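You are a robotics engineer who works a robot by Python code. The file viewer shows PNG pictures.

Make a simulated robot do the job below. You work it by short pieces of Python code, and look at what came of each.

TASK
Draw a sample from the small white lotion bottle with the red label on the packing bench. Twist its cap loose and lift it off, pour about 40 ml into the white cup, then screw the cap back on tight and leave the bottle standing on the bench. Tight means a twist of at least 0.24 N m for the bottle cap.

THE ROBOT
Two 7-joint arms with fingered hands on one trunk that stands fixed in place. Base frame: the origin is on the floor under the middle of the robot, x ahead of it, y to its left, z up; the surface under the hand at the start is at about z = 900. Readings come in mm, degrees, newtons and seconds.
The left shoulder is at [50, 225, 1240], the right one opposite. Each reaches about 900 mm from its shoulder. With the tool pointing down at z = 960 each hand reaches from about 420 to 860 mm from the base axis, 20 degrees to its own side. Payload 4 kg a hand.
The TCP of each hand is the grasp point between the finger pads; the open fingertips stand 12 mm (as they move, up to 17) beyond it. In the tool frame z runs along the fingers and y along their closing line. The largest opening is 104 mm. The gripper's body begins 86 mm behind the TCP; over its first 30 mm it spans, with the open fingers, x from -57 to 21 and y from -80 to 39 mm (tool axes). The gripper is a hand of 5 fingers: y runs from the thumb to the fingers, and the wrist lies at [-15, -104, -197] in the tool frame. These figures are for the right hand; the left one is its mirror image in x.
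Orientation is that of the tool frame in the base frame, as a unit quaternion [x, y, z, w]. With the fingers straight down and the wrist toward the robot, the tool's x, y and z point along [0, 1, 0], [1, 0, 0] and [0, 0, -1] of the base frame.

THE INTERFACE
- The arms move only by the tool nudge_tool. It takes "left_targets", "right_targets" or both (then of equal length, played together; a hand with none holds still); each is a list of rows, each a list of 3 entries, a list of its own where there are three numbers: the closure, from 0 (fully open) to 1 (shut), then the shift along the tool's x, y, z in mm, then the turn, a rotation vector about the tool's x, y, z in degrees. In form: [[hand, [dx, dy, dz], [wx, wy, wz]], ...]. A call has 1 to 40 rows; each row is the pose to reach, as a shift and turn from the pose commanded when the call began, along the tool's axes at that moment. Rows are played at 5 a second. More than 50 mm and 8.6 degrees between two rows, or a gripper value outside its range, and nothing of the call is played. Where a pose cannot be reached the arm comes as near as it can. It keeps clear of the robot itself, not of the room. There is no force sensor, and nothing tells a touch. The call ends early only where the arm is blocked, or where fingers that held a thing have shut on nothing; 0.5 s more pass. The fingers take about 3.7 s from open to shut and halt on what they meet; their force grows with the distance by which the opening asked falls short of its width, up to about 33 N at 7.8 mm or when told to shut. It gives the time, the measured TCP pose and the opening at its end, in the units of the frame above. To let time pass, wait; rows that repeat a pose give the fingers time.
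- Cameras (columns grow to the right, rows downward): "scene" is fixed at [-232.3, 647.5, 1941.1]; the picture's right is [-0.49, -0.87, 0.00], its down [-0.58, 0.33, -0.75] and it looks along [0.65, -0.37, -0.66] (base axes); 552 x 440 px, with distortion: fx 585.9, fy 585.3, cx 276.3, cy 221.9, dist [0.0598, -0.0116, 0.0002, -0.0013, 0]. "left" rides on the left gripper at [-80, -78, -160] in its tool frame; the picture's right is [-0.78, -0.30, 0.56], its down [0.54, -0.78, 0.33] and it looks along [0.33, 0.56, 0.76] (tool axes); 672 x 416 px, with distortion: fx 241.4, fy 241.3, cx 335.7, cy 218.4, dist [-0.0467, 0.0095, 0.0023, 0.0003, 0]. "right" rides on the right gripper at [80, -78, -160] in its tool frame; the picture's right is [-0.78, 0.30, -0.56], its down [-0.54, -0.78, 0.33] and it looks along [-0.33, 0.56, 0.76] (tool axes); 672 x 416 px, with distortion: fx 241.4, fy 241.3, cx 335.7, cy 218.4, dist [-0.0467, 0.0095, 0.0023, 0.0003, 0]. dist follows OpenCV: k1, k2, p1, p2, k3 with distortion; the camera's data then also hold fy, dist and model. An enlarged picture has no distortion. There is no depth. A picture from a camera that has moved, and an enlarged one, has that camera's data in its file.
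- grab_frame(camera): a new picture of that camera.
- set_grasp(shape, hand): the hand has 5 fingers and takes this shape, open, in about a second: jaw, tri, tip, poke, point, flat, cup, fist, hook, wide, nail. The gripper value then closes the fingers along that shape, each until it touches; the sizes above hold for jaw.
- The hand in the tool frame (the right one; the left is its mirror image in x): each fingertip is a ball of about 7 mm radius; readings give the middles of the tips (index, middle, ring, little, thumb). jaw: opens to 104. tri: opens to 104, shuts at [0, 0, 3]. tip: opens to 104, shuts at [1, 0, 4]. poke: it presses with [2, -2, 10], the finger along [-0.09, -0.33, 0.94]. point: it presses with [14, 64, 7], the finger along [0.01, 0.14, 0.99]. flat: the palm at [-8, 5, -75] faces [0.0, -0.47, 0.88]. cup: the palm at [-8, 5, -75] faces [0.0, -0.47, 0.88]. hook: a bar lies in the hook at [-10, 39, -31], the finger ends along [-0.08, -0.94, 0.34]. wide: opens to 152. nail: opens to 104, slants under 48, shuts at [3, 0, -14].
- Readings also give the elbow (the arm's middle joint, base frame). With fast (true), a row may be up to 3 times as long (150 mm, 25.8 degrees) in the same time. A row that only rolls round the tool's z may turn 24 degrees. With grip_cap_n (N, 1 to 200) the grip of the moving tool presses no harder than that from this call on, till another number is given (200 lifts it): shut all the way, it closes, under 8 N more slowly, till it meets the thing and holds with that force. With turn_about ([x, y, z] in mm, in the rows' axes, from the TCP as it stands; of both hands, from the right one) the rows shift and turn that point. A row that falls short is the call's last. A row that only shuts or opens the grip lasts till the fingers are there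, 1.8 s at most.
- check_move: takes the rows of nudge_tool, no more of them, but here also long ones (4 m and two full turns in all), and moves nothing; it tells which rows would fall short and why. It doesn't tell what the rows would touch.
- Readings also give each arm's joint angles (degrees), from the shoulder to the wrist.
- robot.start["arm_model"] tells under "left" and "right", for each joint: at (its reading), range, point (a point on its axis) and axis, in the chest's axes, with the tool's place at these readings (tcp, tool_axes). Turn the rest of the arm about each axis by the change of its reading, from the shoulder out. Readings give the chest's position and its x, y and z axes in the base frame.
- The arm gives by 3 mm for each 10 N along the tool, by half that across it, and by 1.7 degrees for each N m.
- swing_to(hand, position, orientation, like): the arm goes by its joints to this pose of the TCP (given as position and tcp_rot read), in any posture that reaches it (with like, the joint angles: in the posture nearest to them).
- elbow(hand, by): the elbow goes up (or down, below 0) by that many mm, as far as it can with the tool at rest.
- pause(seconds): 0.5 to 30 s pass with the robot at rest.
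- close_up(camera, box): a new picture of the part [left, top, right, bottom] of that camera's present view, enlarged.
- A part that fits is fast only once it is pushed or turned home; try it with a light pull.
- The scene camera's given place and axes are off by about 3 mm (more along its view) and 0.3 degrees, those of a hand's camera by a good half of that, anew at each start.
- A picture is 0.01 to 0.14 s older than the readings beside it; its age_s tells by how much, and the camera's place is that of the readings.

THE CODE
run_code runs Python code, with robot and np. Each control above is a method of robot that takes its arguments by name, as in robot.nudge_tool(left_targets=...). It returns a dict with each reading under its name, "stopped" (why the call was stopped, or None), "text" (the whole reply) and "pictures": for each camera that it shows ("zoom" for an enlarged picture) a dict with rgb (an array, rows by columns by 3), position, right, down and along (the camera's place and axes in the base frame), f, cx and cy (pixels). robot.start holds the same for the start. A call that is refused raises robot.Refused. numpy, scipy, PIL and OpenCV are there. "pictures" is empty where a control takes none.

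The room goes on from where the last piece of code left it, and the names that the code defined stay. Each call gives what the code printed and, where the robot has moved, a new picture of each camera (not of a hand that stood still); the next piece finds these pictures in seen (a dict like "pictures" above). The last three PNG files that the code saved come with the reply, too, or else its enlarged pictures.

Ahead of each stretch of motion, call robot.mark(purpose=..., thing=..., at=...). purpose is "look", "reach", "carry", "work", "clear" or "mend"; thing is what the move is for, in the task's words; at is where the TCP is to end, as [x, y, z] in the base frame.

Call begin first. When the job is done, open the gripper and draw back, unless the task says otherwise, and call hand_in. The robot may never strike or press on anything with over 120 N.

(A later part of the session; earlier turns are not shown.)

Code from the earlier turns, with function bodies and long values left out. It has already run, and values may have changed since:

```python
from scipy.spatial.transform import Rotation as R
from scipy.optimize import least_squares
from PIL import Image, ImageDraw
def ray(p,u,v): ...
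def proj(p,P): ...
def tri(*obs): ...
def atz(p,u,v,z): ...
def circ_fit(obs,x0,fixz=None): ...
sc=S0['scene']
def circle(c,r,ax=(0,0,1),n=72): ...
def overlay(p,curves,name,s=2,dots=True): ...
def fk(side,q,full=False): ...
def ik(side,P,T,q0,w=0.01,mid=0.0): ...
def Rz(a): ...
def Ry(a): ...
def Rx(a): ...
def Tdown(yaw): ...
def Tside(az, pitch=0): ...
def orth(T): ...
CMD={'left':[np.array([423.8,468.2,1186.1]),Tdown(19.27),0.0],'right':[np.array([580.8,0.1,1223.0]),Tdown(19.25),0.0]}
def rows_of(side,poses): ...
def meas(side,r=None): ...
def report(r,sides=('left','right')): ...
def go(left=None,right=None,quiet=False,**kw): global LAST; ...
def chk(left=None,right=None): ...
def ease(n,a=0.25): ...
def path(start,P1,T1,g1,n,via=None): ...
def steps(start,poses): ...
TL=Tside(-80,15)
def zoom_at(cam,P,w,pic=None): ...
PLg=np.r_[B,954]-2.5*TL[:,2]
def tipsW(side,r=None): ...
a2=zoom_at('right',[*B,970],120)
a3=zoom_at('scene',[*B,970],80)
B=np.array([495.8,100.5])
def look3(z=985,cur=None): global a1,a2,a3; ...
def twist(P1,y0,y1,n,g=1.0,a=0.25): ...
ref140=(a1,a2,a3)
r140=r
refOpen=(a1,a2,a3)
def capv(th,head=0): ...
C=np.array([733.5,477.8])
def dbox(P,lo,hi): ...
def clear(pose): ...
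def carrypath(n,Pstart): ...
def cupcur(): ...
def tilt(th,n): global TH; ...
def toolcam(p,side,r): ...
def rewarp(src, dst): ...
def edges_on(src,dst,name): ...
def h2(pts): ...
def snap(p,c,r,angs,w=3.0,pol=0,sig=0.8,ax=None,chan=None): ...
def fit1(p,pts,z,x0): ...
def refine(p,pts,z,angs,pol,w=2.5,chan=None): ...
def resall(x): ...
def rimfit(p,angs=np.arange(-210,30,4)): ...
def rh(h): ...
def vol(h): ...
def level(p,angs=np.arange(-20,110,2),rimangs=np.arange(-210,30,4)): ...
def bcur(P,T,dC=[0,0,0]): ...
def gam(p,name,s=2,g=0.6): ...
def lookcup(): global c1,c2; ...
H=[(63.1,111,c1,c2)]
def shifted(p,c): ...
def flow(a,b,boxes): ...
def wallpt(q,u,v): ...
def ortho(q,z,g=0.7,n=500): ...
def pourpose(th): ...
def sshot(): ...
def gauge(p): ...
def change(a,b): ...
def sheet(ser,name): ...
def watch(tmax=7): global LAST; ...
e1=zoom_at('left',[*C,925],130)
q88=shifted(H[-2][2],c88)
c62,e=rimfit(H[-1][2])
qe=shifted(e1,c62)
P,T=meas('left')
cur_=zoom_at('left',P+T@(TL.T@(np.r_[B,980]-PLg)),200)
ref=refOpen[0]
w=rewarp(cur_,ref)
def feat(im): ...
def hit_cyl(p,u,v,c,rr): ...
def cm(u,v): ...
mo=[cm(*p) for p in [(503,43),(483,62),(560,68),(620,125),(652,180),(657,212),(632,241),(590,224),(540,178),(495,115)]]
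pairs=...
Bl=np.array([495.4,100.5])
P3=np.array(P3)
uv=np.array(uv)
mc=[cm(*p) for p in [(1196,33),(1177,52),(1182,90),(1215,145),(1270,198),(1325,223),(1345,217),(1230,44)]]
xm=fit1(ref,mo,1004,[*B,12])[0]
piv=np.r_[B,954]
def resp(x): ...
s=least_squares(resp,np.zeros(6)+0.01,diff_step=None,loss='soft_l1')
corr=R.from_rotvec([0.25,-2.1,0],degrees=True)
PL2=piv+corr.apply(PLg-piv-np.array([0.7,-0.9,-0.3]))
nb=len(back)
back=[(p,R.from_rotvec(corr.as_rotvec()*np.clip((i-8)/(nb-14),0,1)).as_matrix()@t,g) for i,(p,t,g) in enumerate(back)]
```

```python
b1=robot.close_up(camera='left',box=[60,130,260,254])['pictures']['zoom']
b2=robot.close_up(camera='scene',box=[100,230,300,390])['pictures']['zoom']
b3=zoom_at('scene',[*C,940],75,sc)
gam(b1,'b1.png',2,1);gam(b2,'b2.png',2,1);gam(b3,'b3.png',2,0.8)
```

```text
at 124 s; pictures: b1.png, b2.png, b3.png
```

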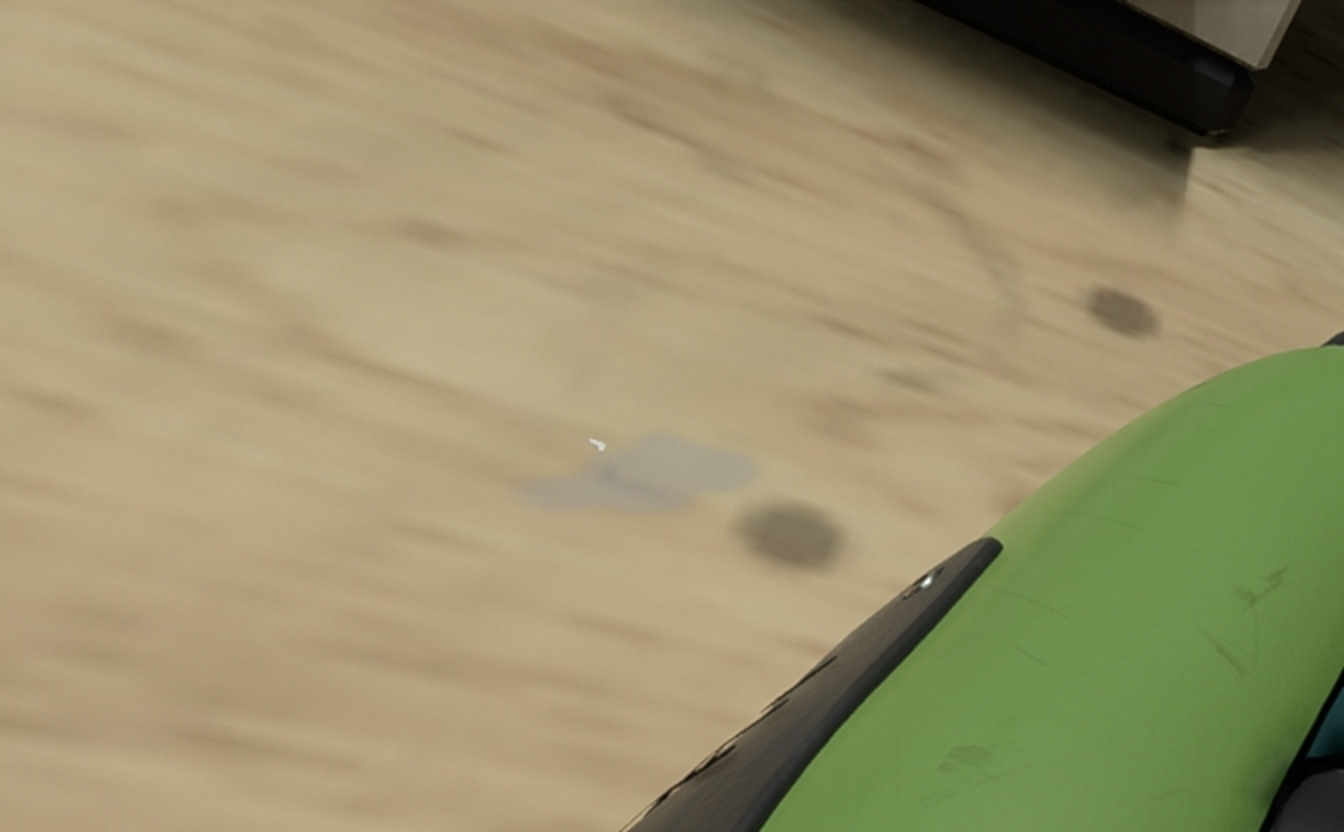

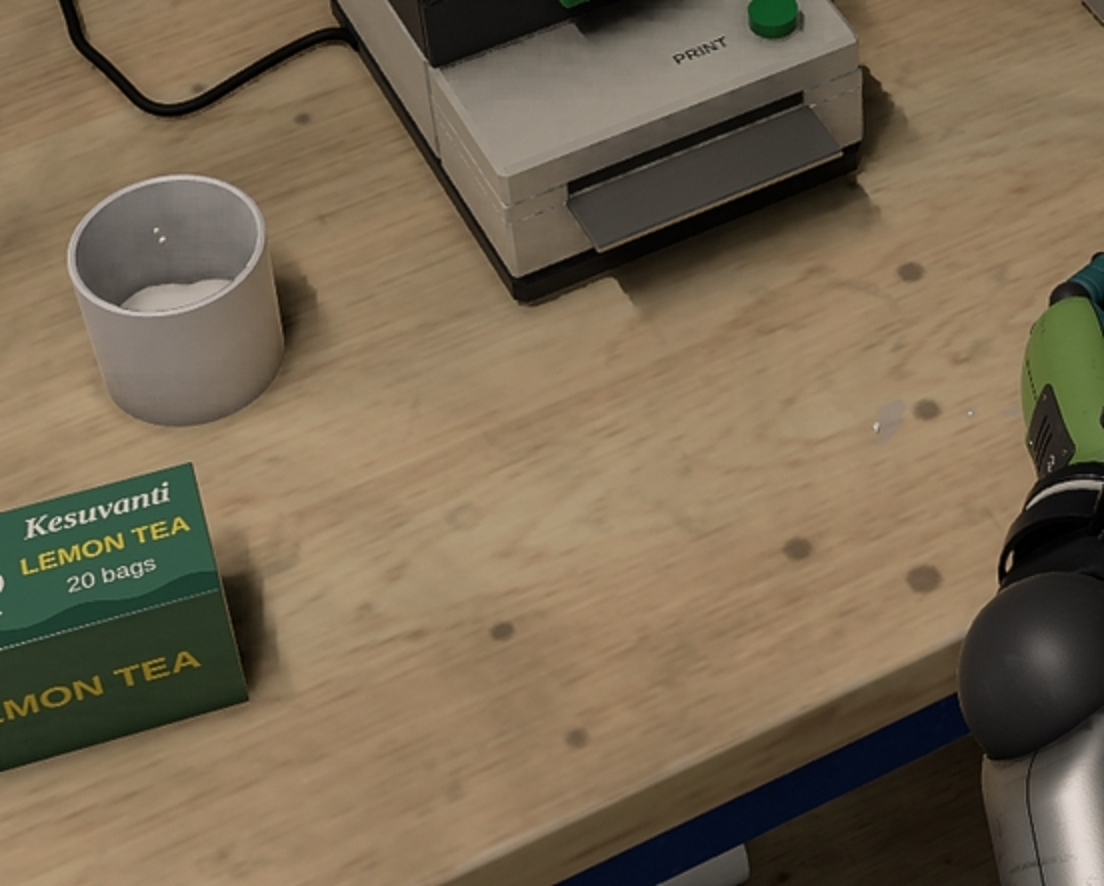

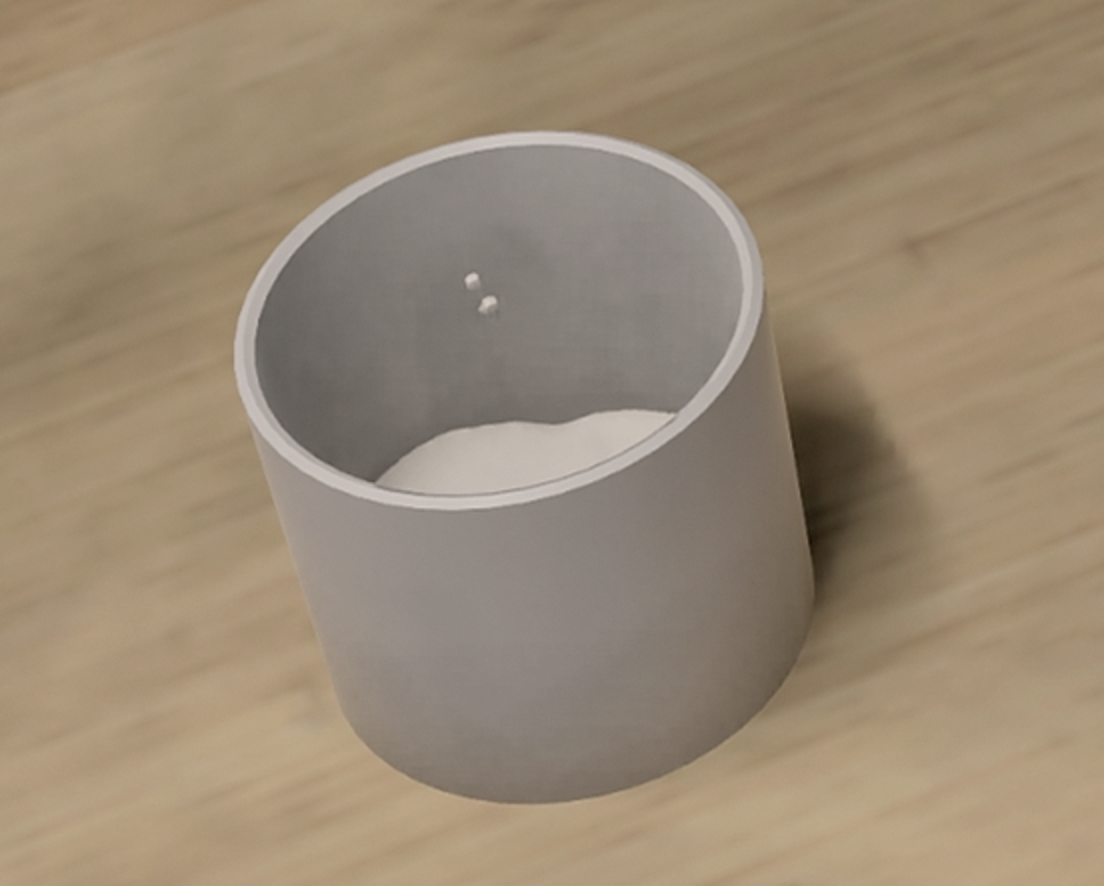

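```python
robot.mark(purpose='carry',thing='bottle cap (back onto the neck)',at=[495.8,100.3,1004.5])
T=Tdown(140)
pr=path(CMD['right'],[495.8,100.3,1020],T,1.0,8,via=[[495.8,100.3,1055]])
r=go(right=pr)
look3(985)
print(r140['right_position'],r140['right_joint angles'])
edges_on(ref140[2],a3,'a3.png');edges_on(ref140[1],a2,'a2.png')
```

```text
t 125.8 stopped None
left [495.1 104.7 954.3] dP [-0.05  0.83 -0.64] dR [ 0.05 -0.04  0.25] gap 30.7 q [-3.8, 26.8, -10.3, 114.7, 68.4, -32.3, 37.7]
   tips [[-6.8, 25.9, 3.9], [10.0, 25.0, 4.1], [24.4, -4.2, -66.0], [37.6, -5.2, -70.4], [-0.9, -26.7, 3.5]]
right [ 496.8   99.9 1018.3] dP [ 1.  -0.4 -1.7] dR [0.1  0.05 0.05] gap 22.6 q [84.1, 3.9, -84.1, 63.3, 118.9, -86.3, -81.6]
   tips [[8.8, 17.8, 3.7], [-8.8, 16.8, 4.2], [-25.4, -4.0, -65.2], [-37.2, -6.2, -69.2], [0.9, -21.1, 2.8]]
[494.8, 100.1, 1010.4] [83.5, 3.9, -84.6, 63.4, 118.5, -85.7, -82.0]
at 126 s; pictures: scene, right, a1.png, a3.png, a2.png
```

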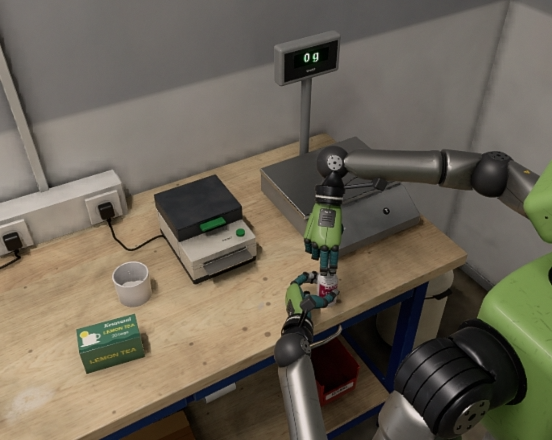

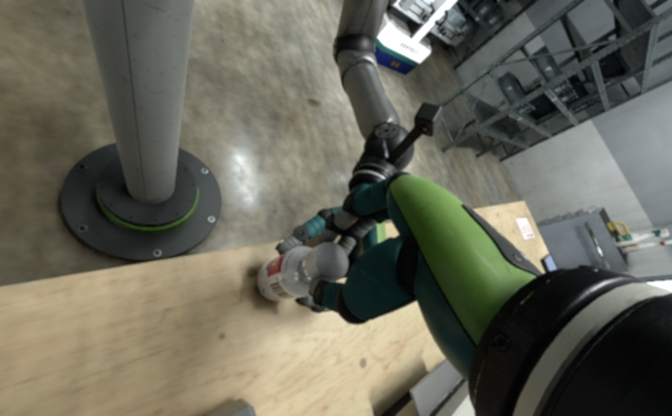

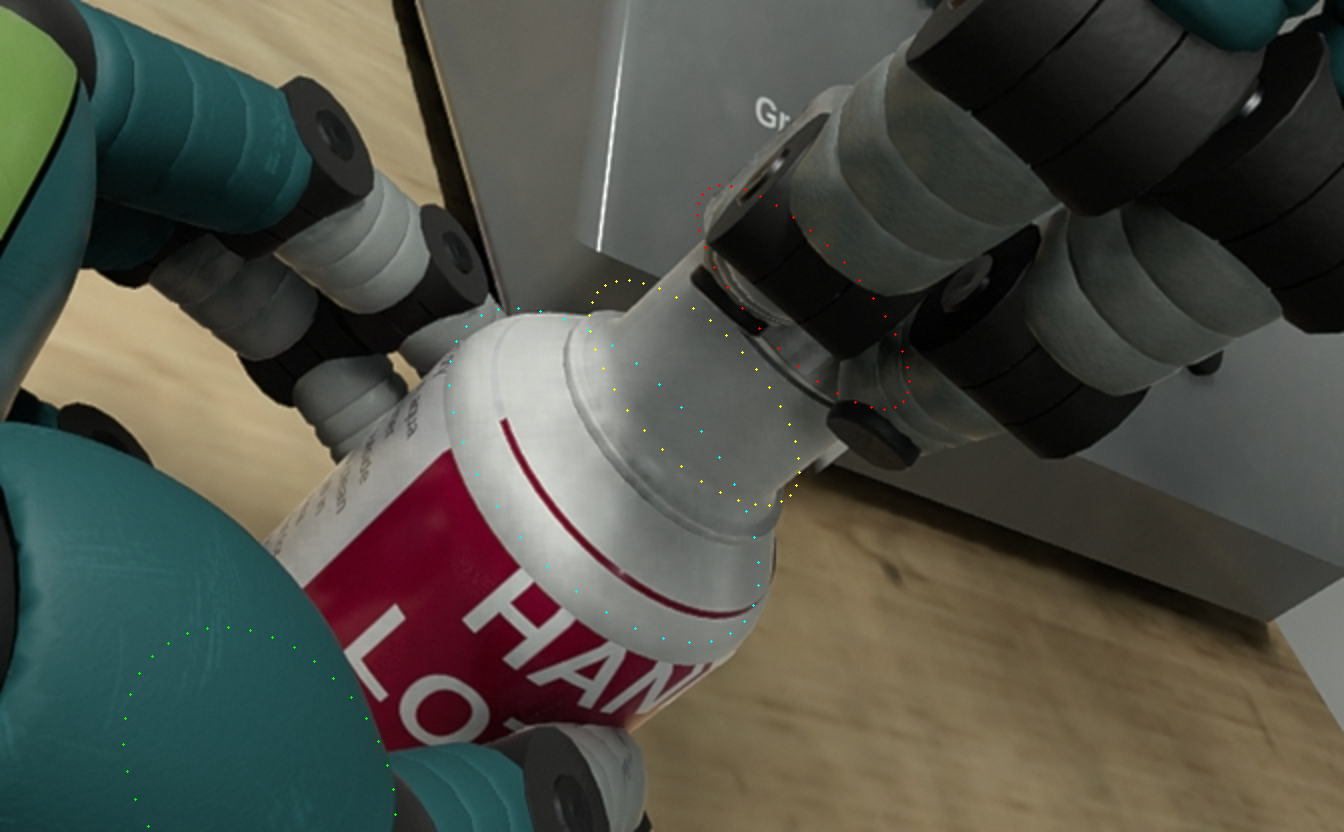

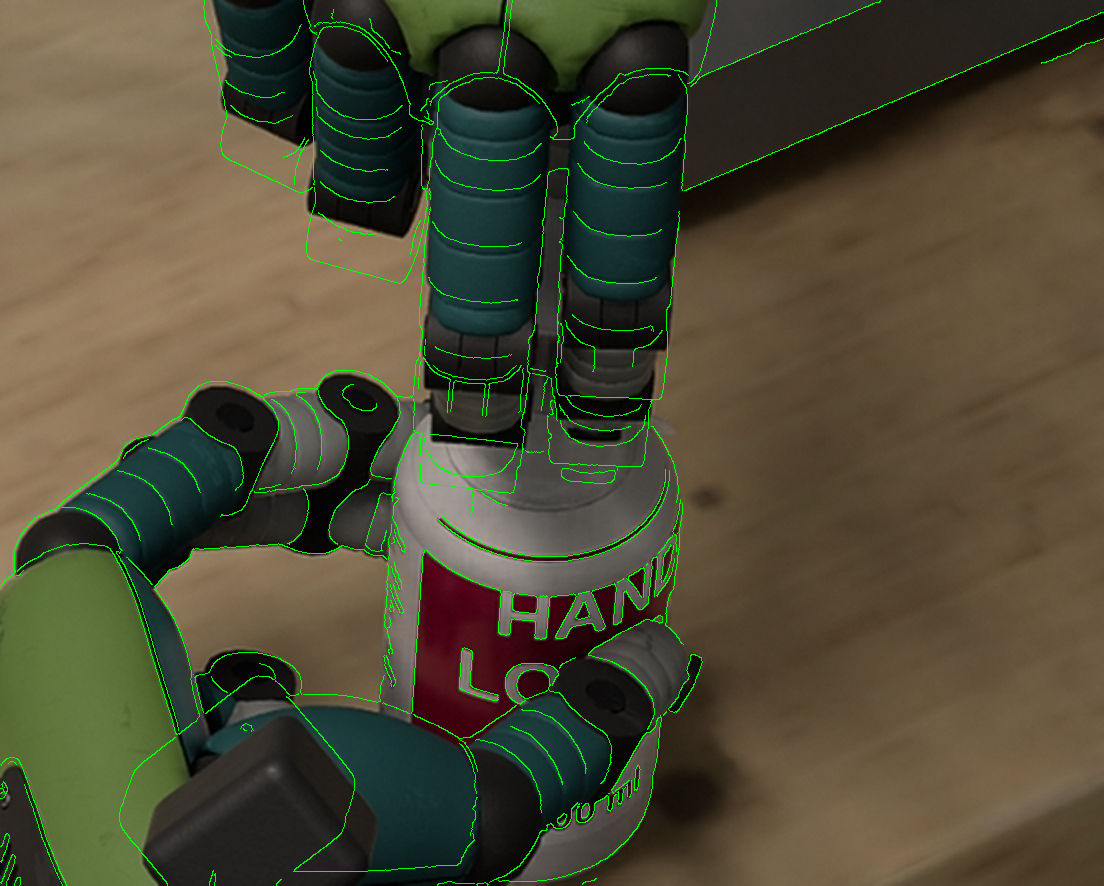

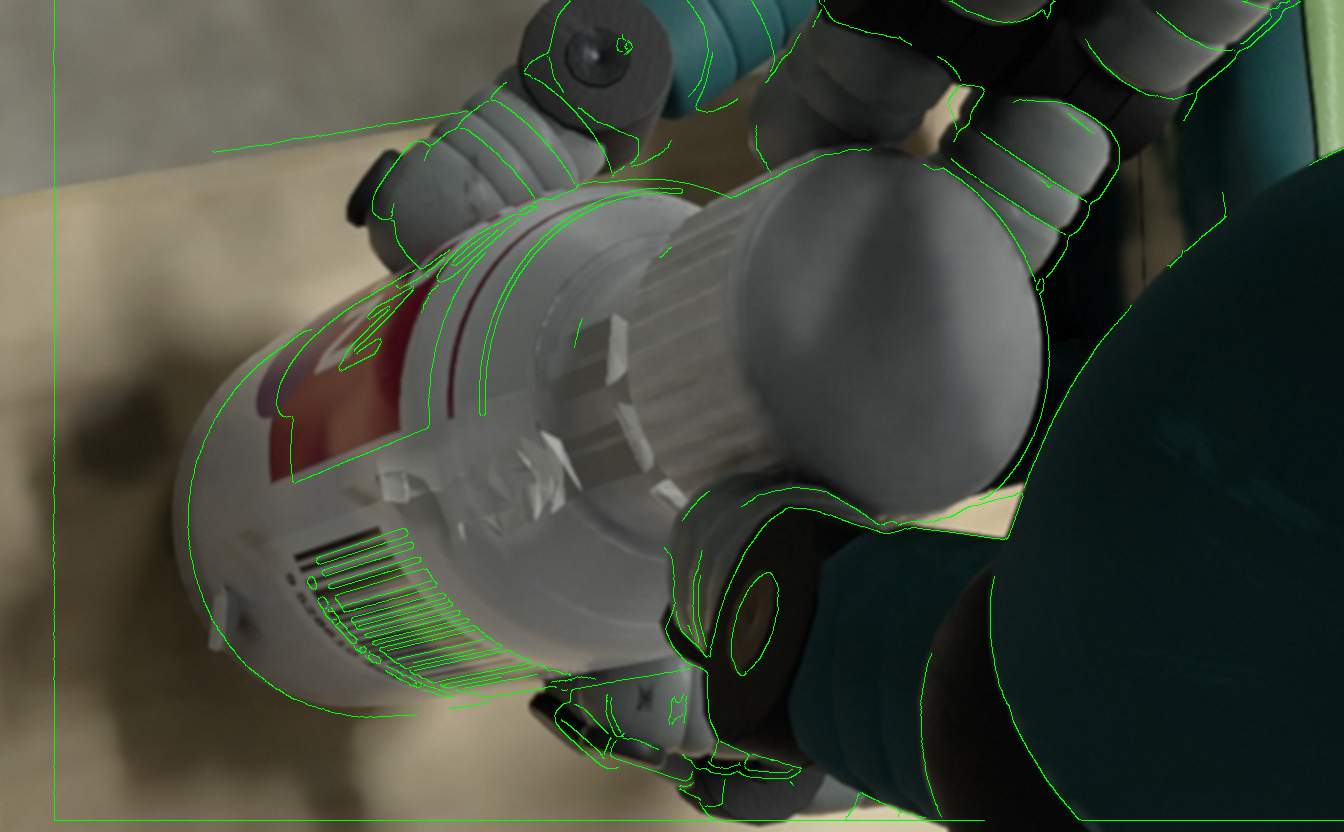

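```python
r=go(right=path(CMD['right'],[495.8,100.3,1004.0],T,1.0,6))
look3(985)
```

```text
t 127.6 stopped None
left [495.1 104.5 954.1] dP [-0.05  0.63 -0.84] dR [ 0.05 -0.04  0.25] gap 30.7 q [-3.8, 26.8, -10.4, 114.7, 68.4, -32.3, 37.7]
   tips [[-6.8, 25.9, 3.9], [10.0, 25.0, 4.1], [24.4, -4.2, -66.0], [37.6, -5.2, -70.4], [-0.9, -26.7, 3.5]]
right [ 495.9  101.4 1005.4] dP [0.1 1.1 1.4] dR [0.21 0.1  0.05] gap 22.8 q [83.4, 3.8, -85.5, 63.1, 119.1, -85.0, -82.5]
   tips [[8.8, 17.8, 3.7], [-8.8, 16.8, 4.2], [-25.4, -4.0, -65.2], [-37.2, -6.2, -69.2], [0.9, -21.1, 2.8]]
at 128 s; pictures: scene, right, a1.png, a2.png, a3.png
```

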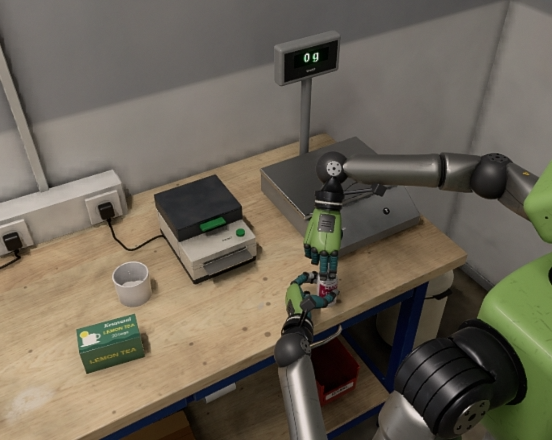

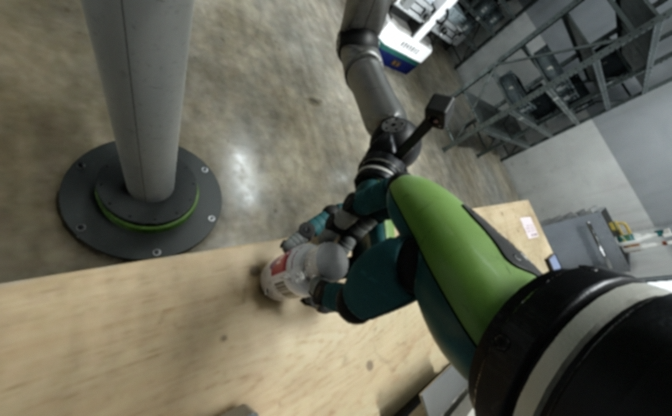

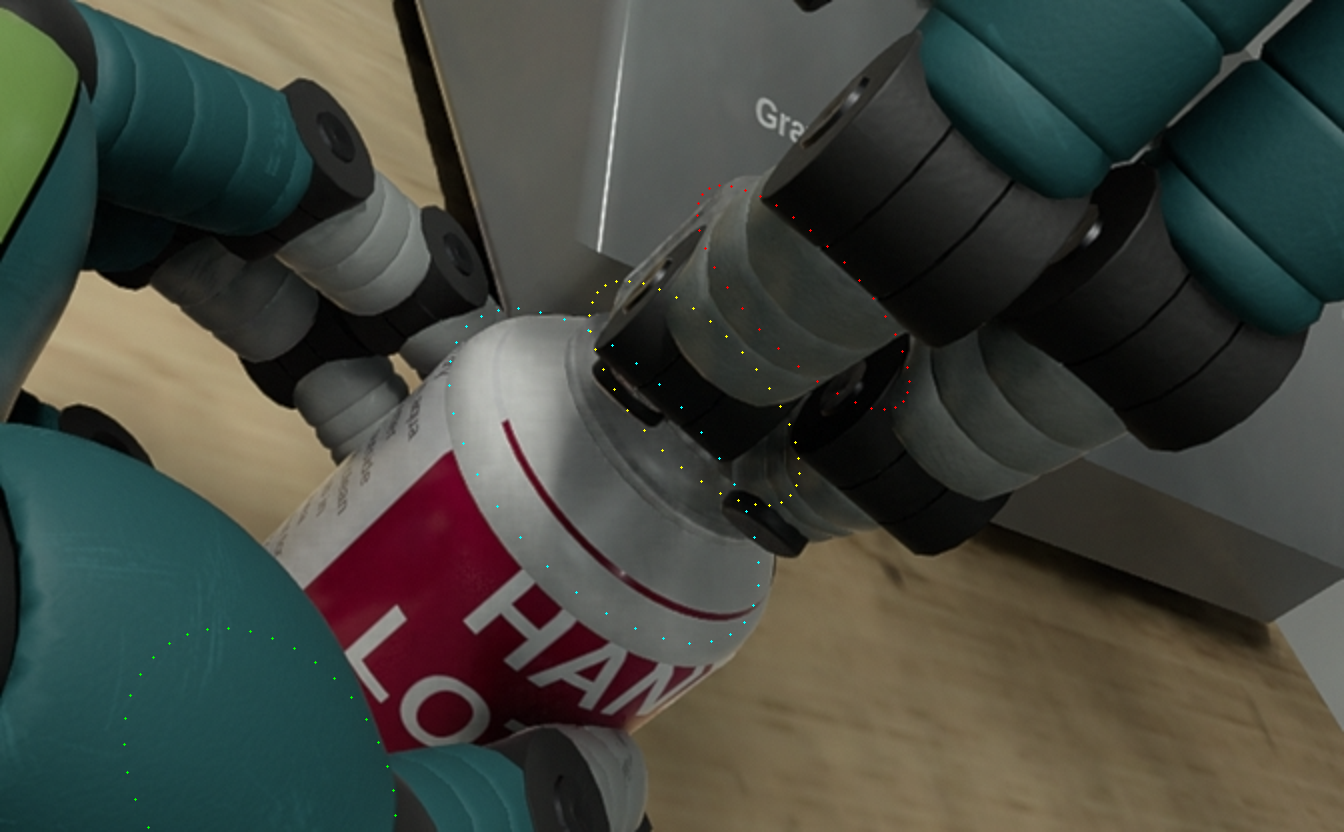

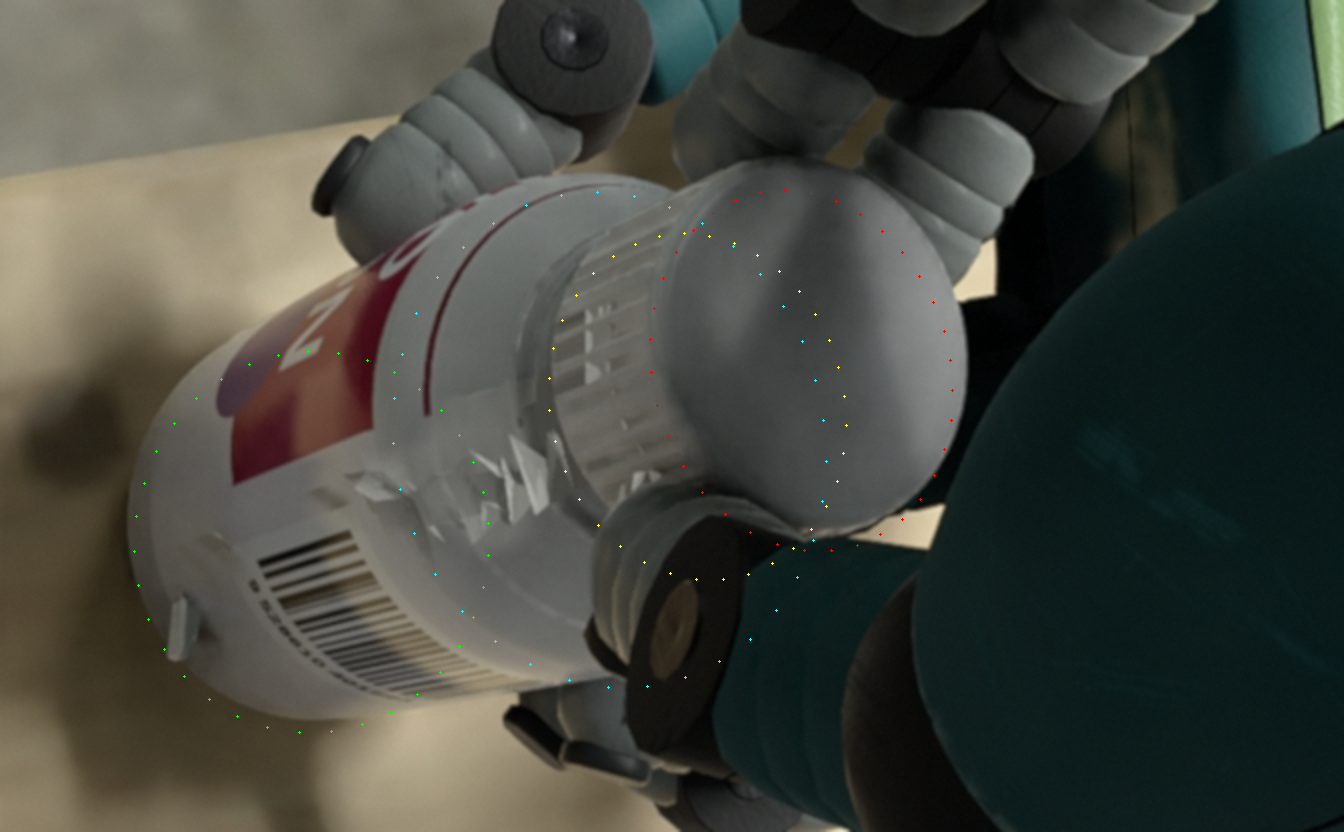

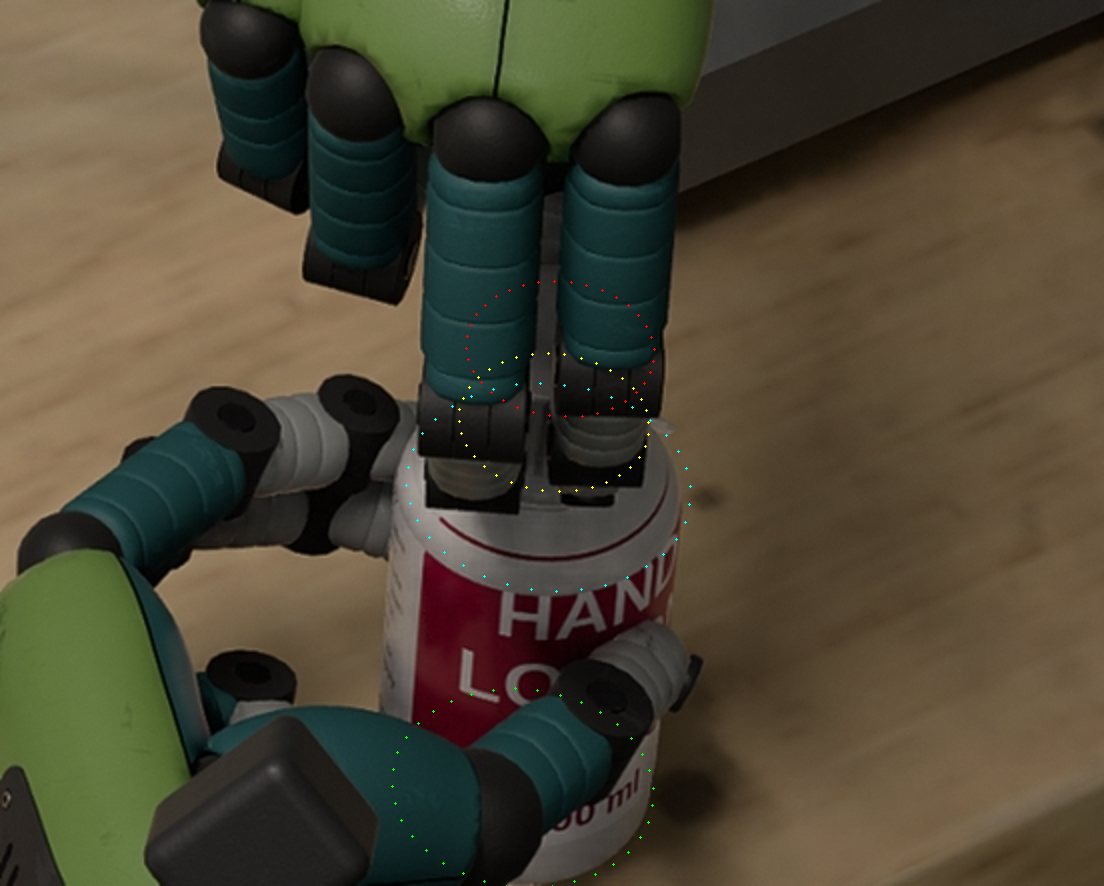

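```python
robot.mark(purpose='work',thing='bottle cap (screw on)',at=[495.7,100.2,1002.0])
pr=twist([495.7,100.2,1002.0],140,-80,21,a=0.2)
chk(right=pr)
r=go(right=pr)
look3(975)
```

```text
right hand would fall short: row 16, 17, 18, 19, 20, 21 (row 16: joint 6, 7 at its end (1 is at the shoulder); short by 1.0 mm and 83.0 degrees; another posture of the arm reaches the last pose)
right fingertips at the last pose, as now bent (base frame): [[508.0, 84.0, 998.0], [490.0, 82.0, 998.0], [470.0, 100.0, 1067.0], [458.0, 100.0, 1072.0], [493.0, 121.0, 999.0]]
t 132.2 stopped None
left [495.  104.6 954.2] dP [-0.15  0.73 -0.74] dR [-0.05 -0.16  0.24] gap 29.5 q [-3.8, 26.8, -10.4, 114.6, 68.6, -32.3, 37.6]
   tips [[-7.1, 24.8, 3.6], [10.1, 24.4, 5.0], [24.4, -4.2, -66.0], [37.6, -5.2, -70.4], [-2.8, -28.0, 3.2]]
right [ 495.9  100.9 1002.7] dP [0.2 0.7 0.7] dR [ 0.01 -0.11 -0.24] gap 25.1 q [92.5, -14.9, -100.8, 65.2, 83.5, -115.2, 157.4]
   tips [[8.8, 17.8, 3.7], [-9.4, 16.8, 3.1], [-25.4, -4.0, -65.2], [-37.2, -6.2, -69.2], [0.9, -21.1, 2.8]]
at 132 s; pictures: scene, right, a1.png, a2.png, a3.png
```

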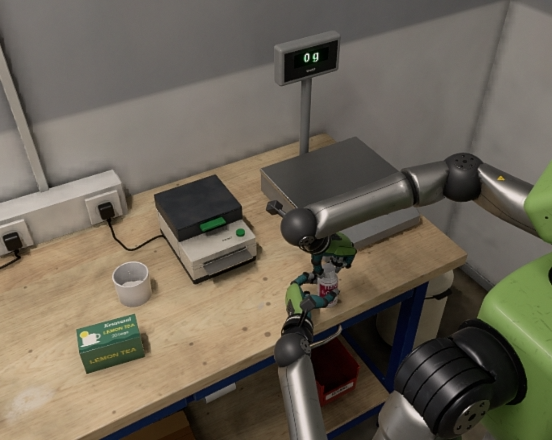

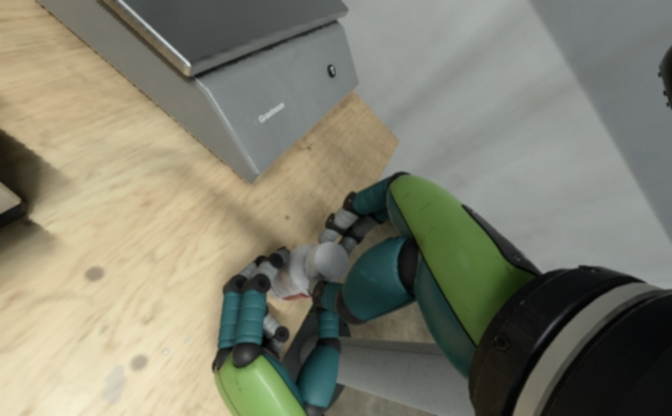

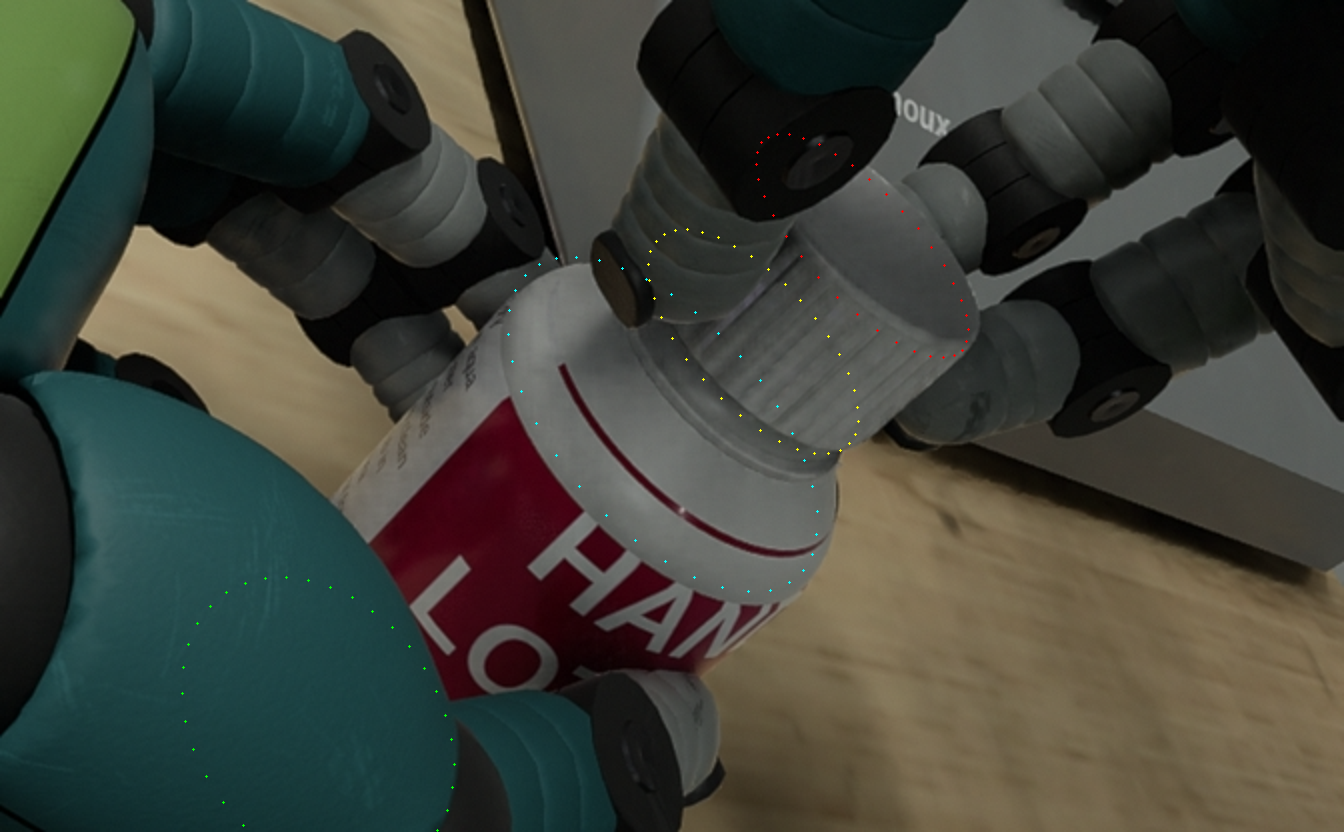

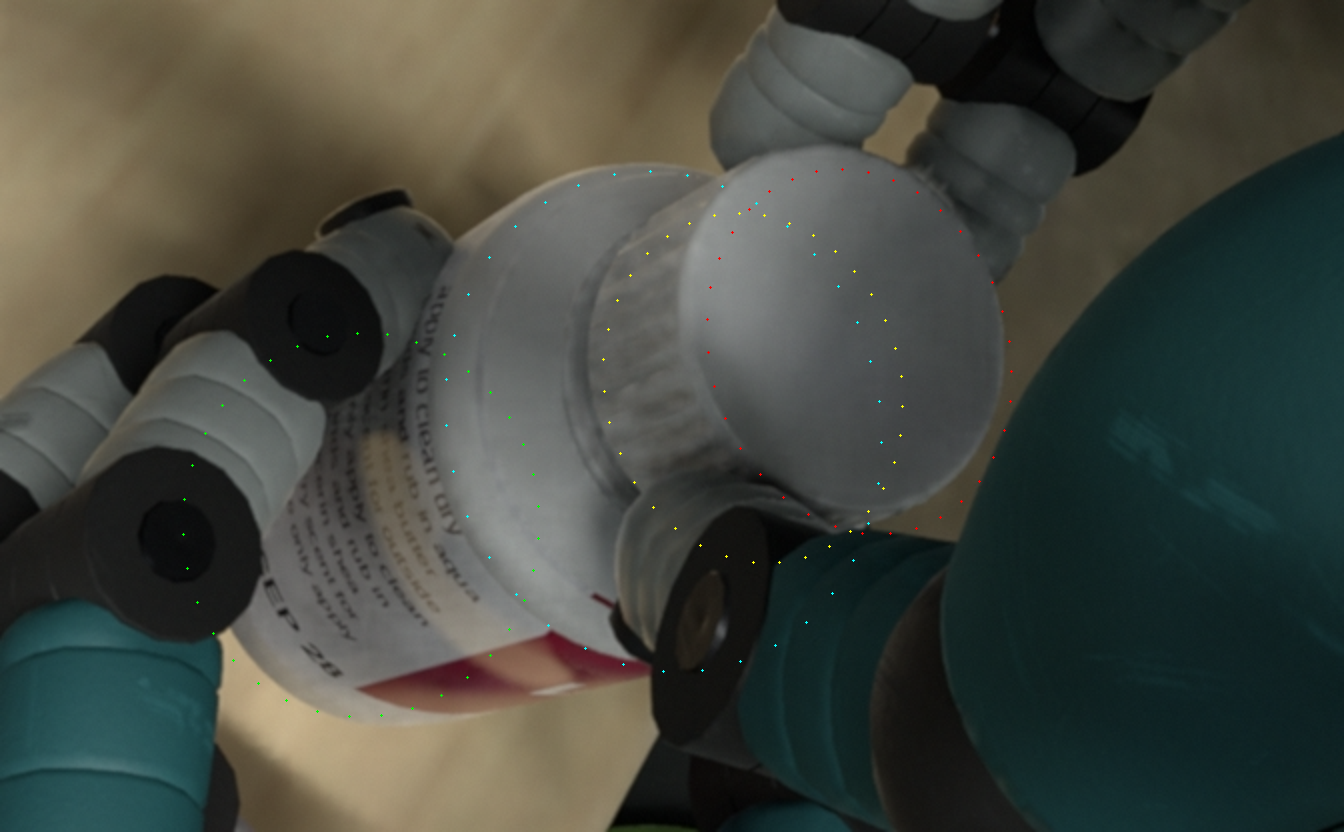

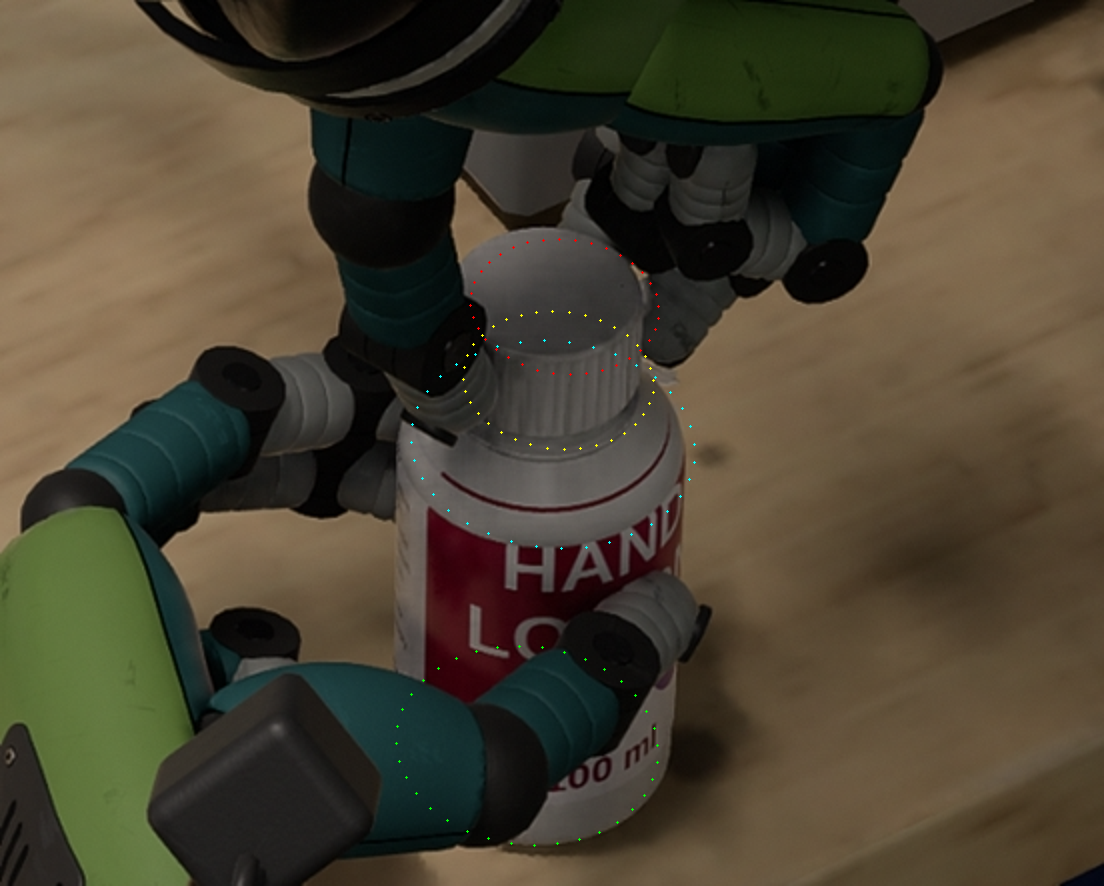

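```python
robot.mark(purpose='reach',thing='bottle cap (new grip to tighten)',at=[495.8,100.3,1002.5])
Pc=np.array([495.8,100.3,1002.5])
pr=[(CMD['right'][0],Tdown(-80),0.5)]+twist(Pc,-80,80,12,g=0.5,a=0.2)
r=go(right=pr)
look3(975)
edges_on(refOpen[2],a3,'a3.png')
```

```text
t 136.2 stopped None
left [495.1 104.6 954.3] dP [-0.05  0.73 -0.64] dR [-0.02  0.02  0.2 ] gap 29.0 q [-3.8, 26.8, -10.3, 114.7, 68.4, -32.3, 37.7]
   tips [[-8.3, 25.0, 3.8], [9.8, 23.2, 5.7], [24.4, -4.2, -66.0], [37.6, -5.2, -70.4], [-1.8, -28.3, 3.2]]
right [ 495.4  101.2 1002.9] dP [-0.4  0.9  0.4] dR [-0.02 -0.23  0.24] gap 51.6 q [88.0, 18.6, -94.1, 93.5, 91.7, -48.4, -6.8]
   tips [[8.6, 33.2, 3.3], [-7.4, 33.0, 4.6], [-24.8, -6.5, -56.1], [-37.0, -8.2, -62.6], [-0.4, -34.0, 3.3]]
at 136 s; pictures: scene, right, a1.png, a2.png, a3.png
```

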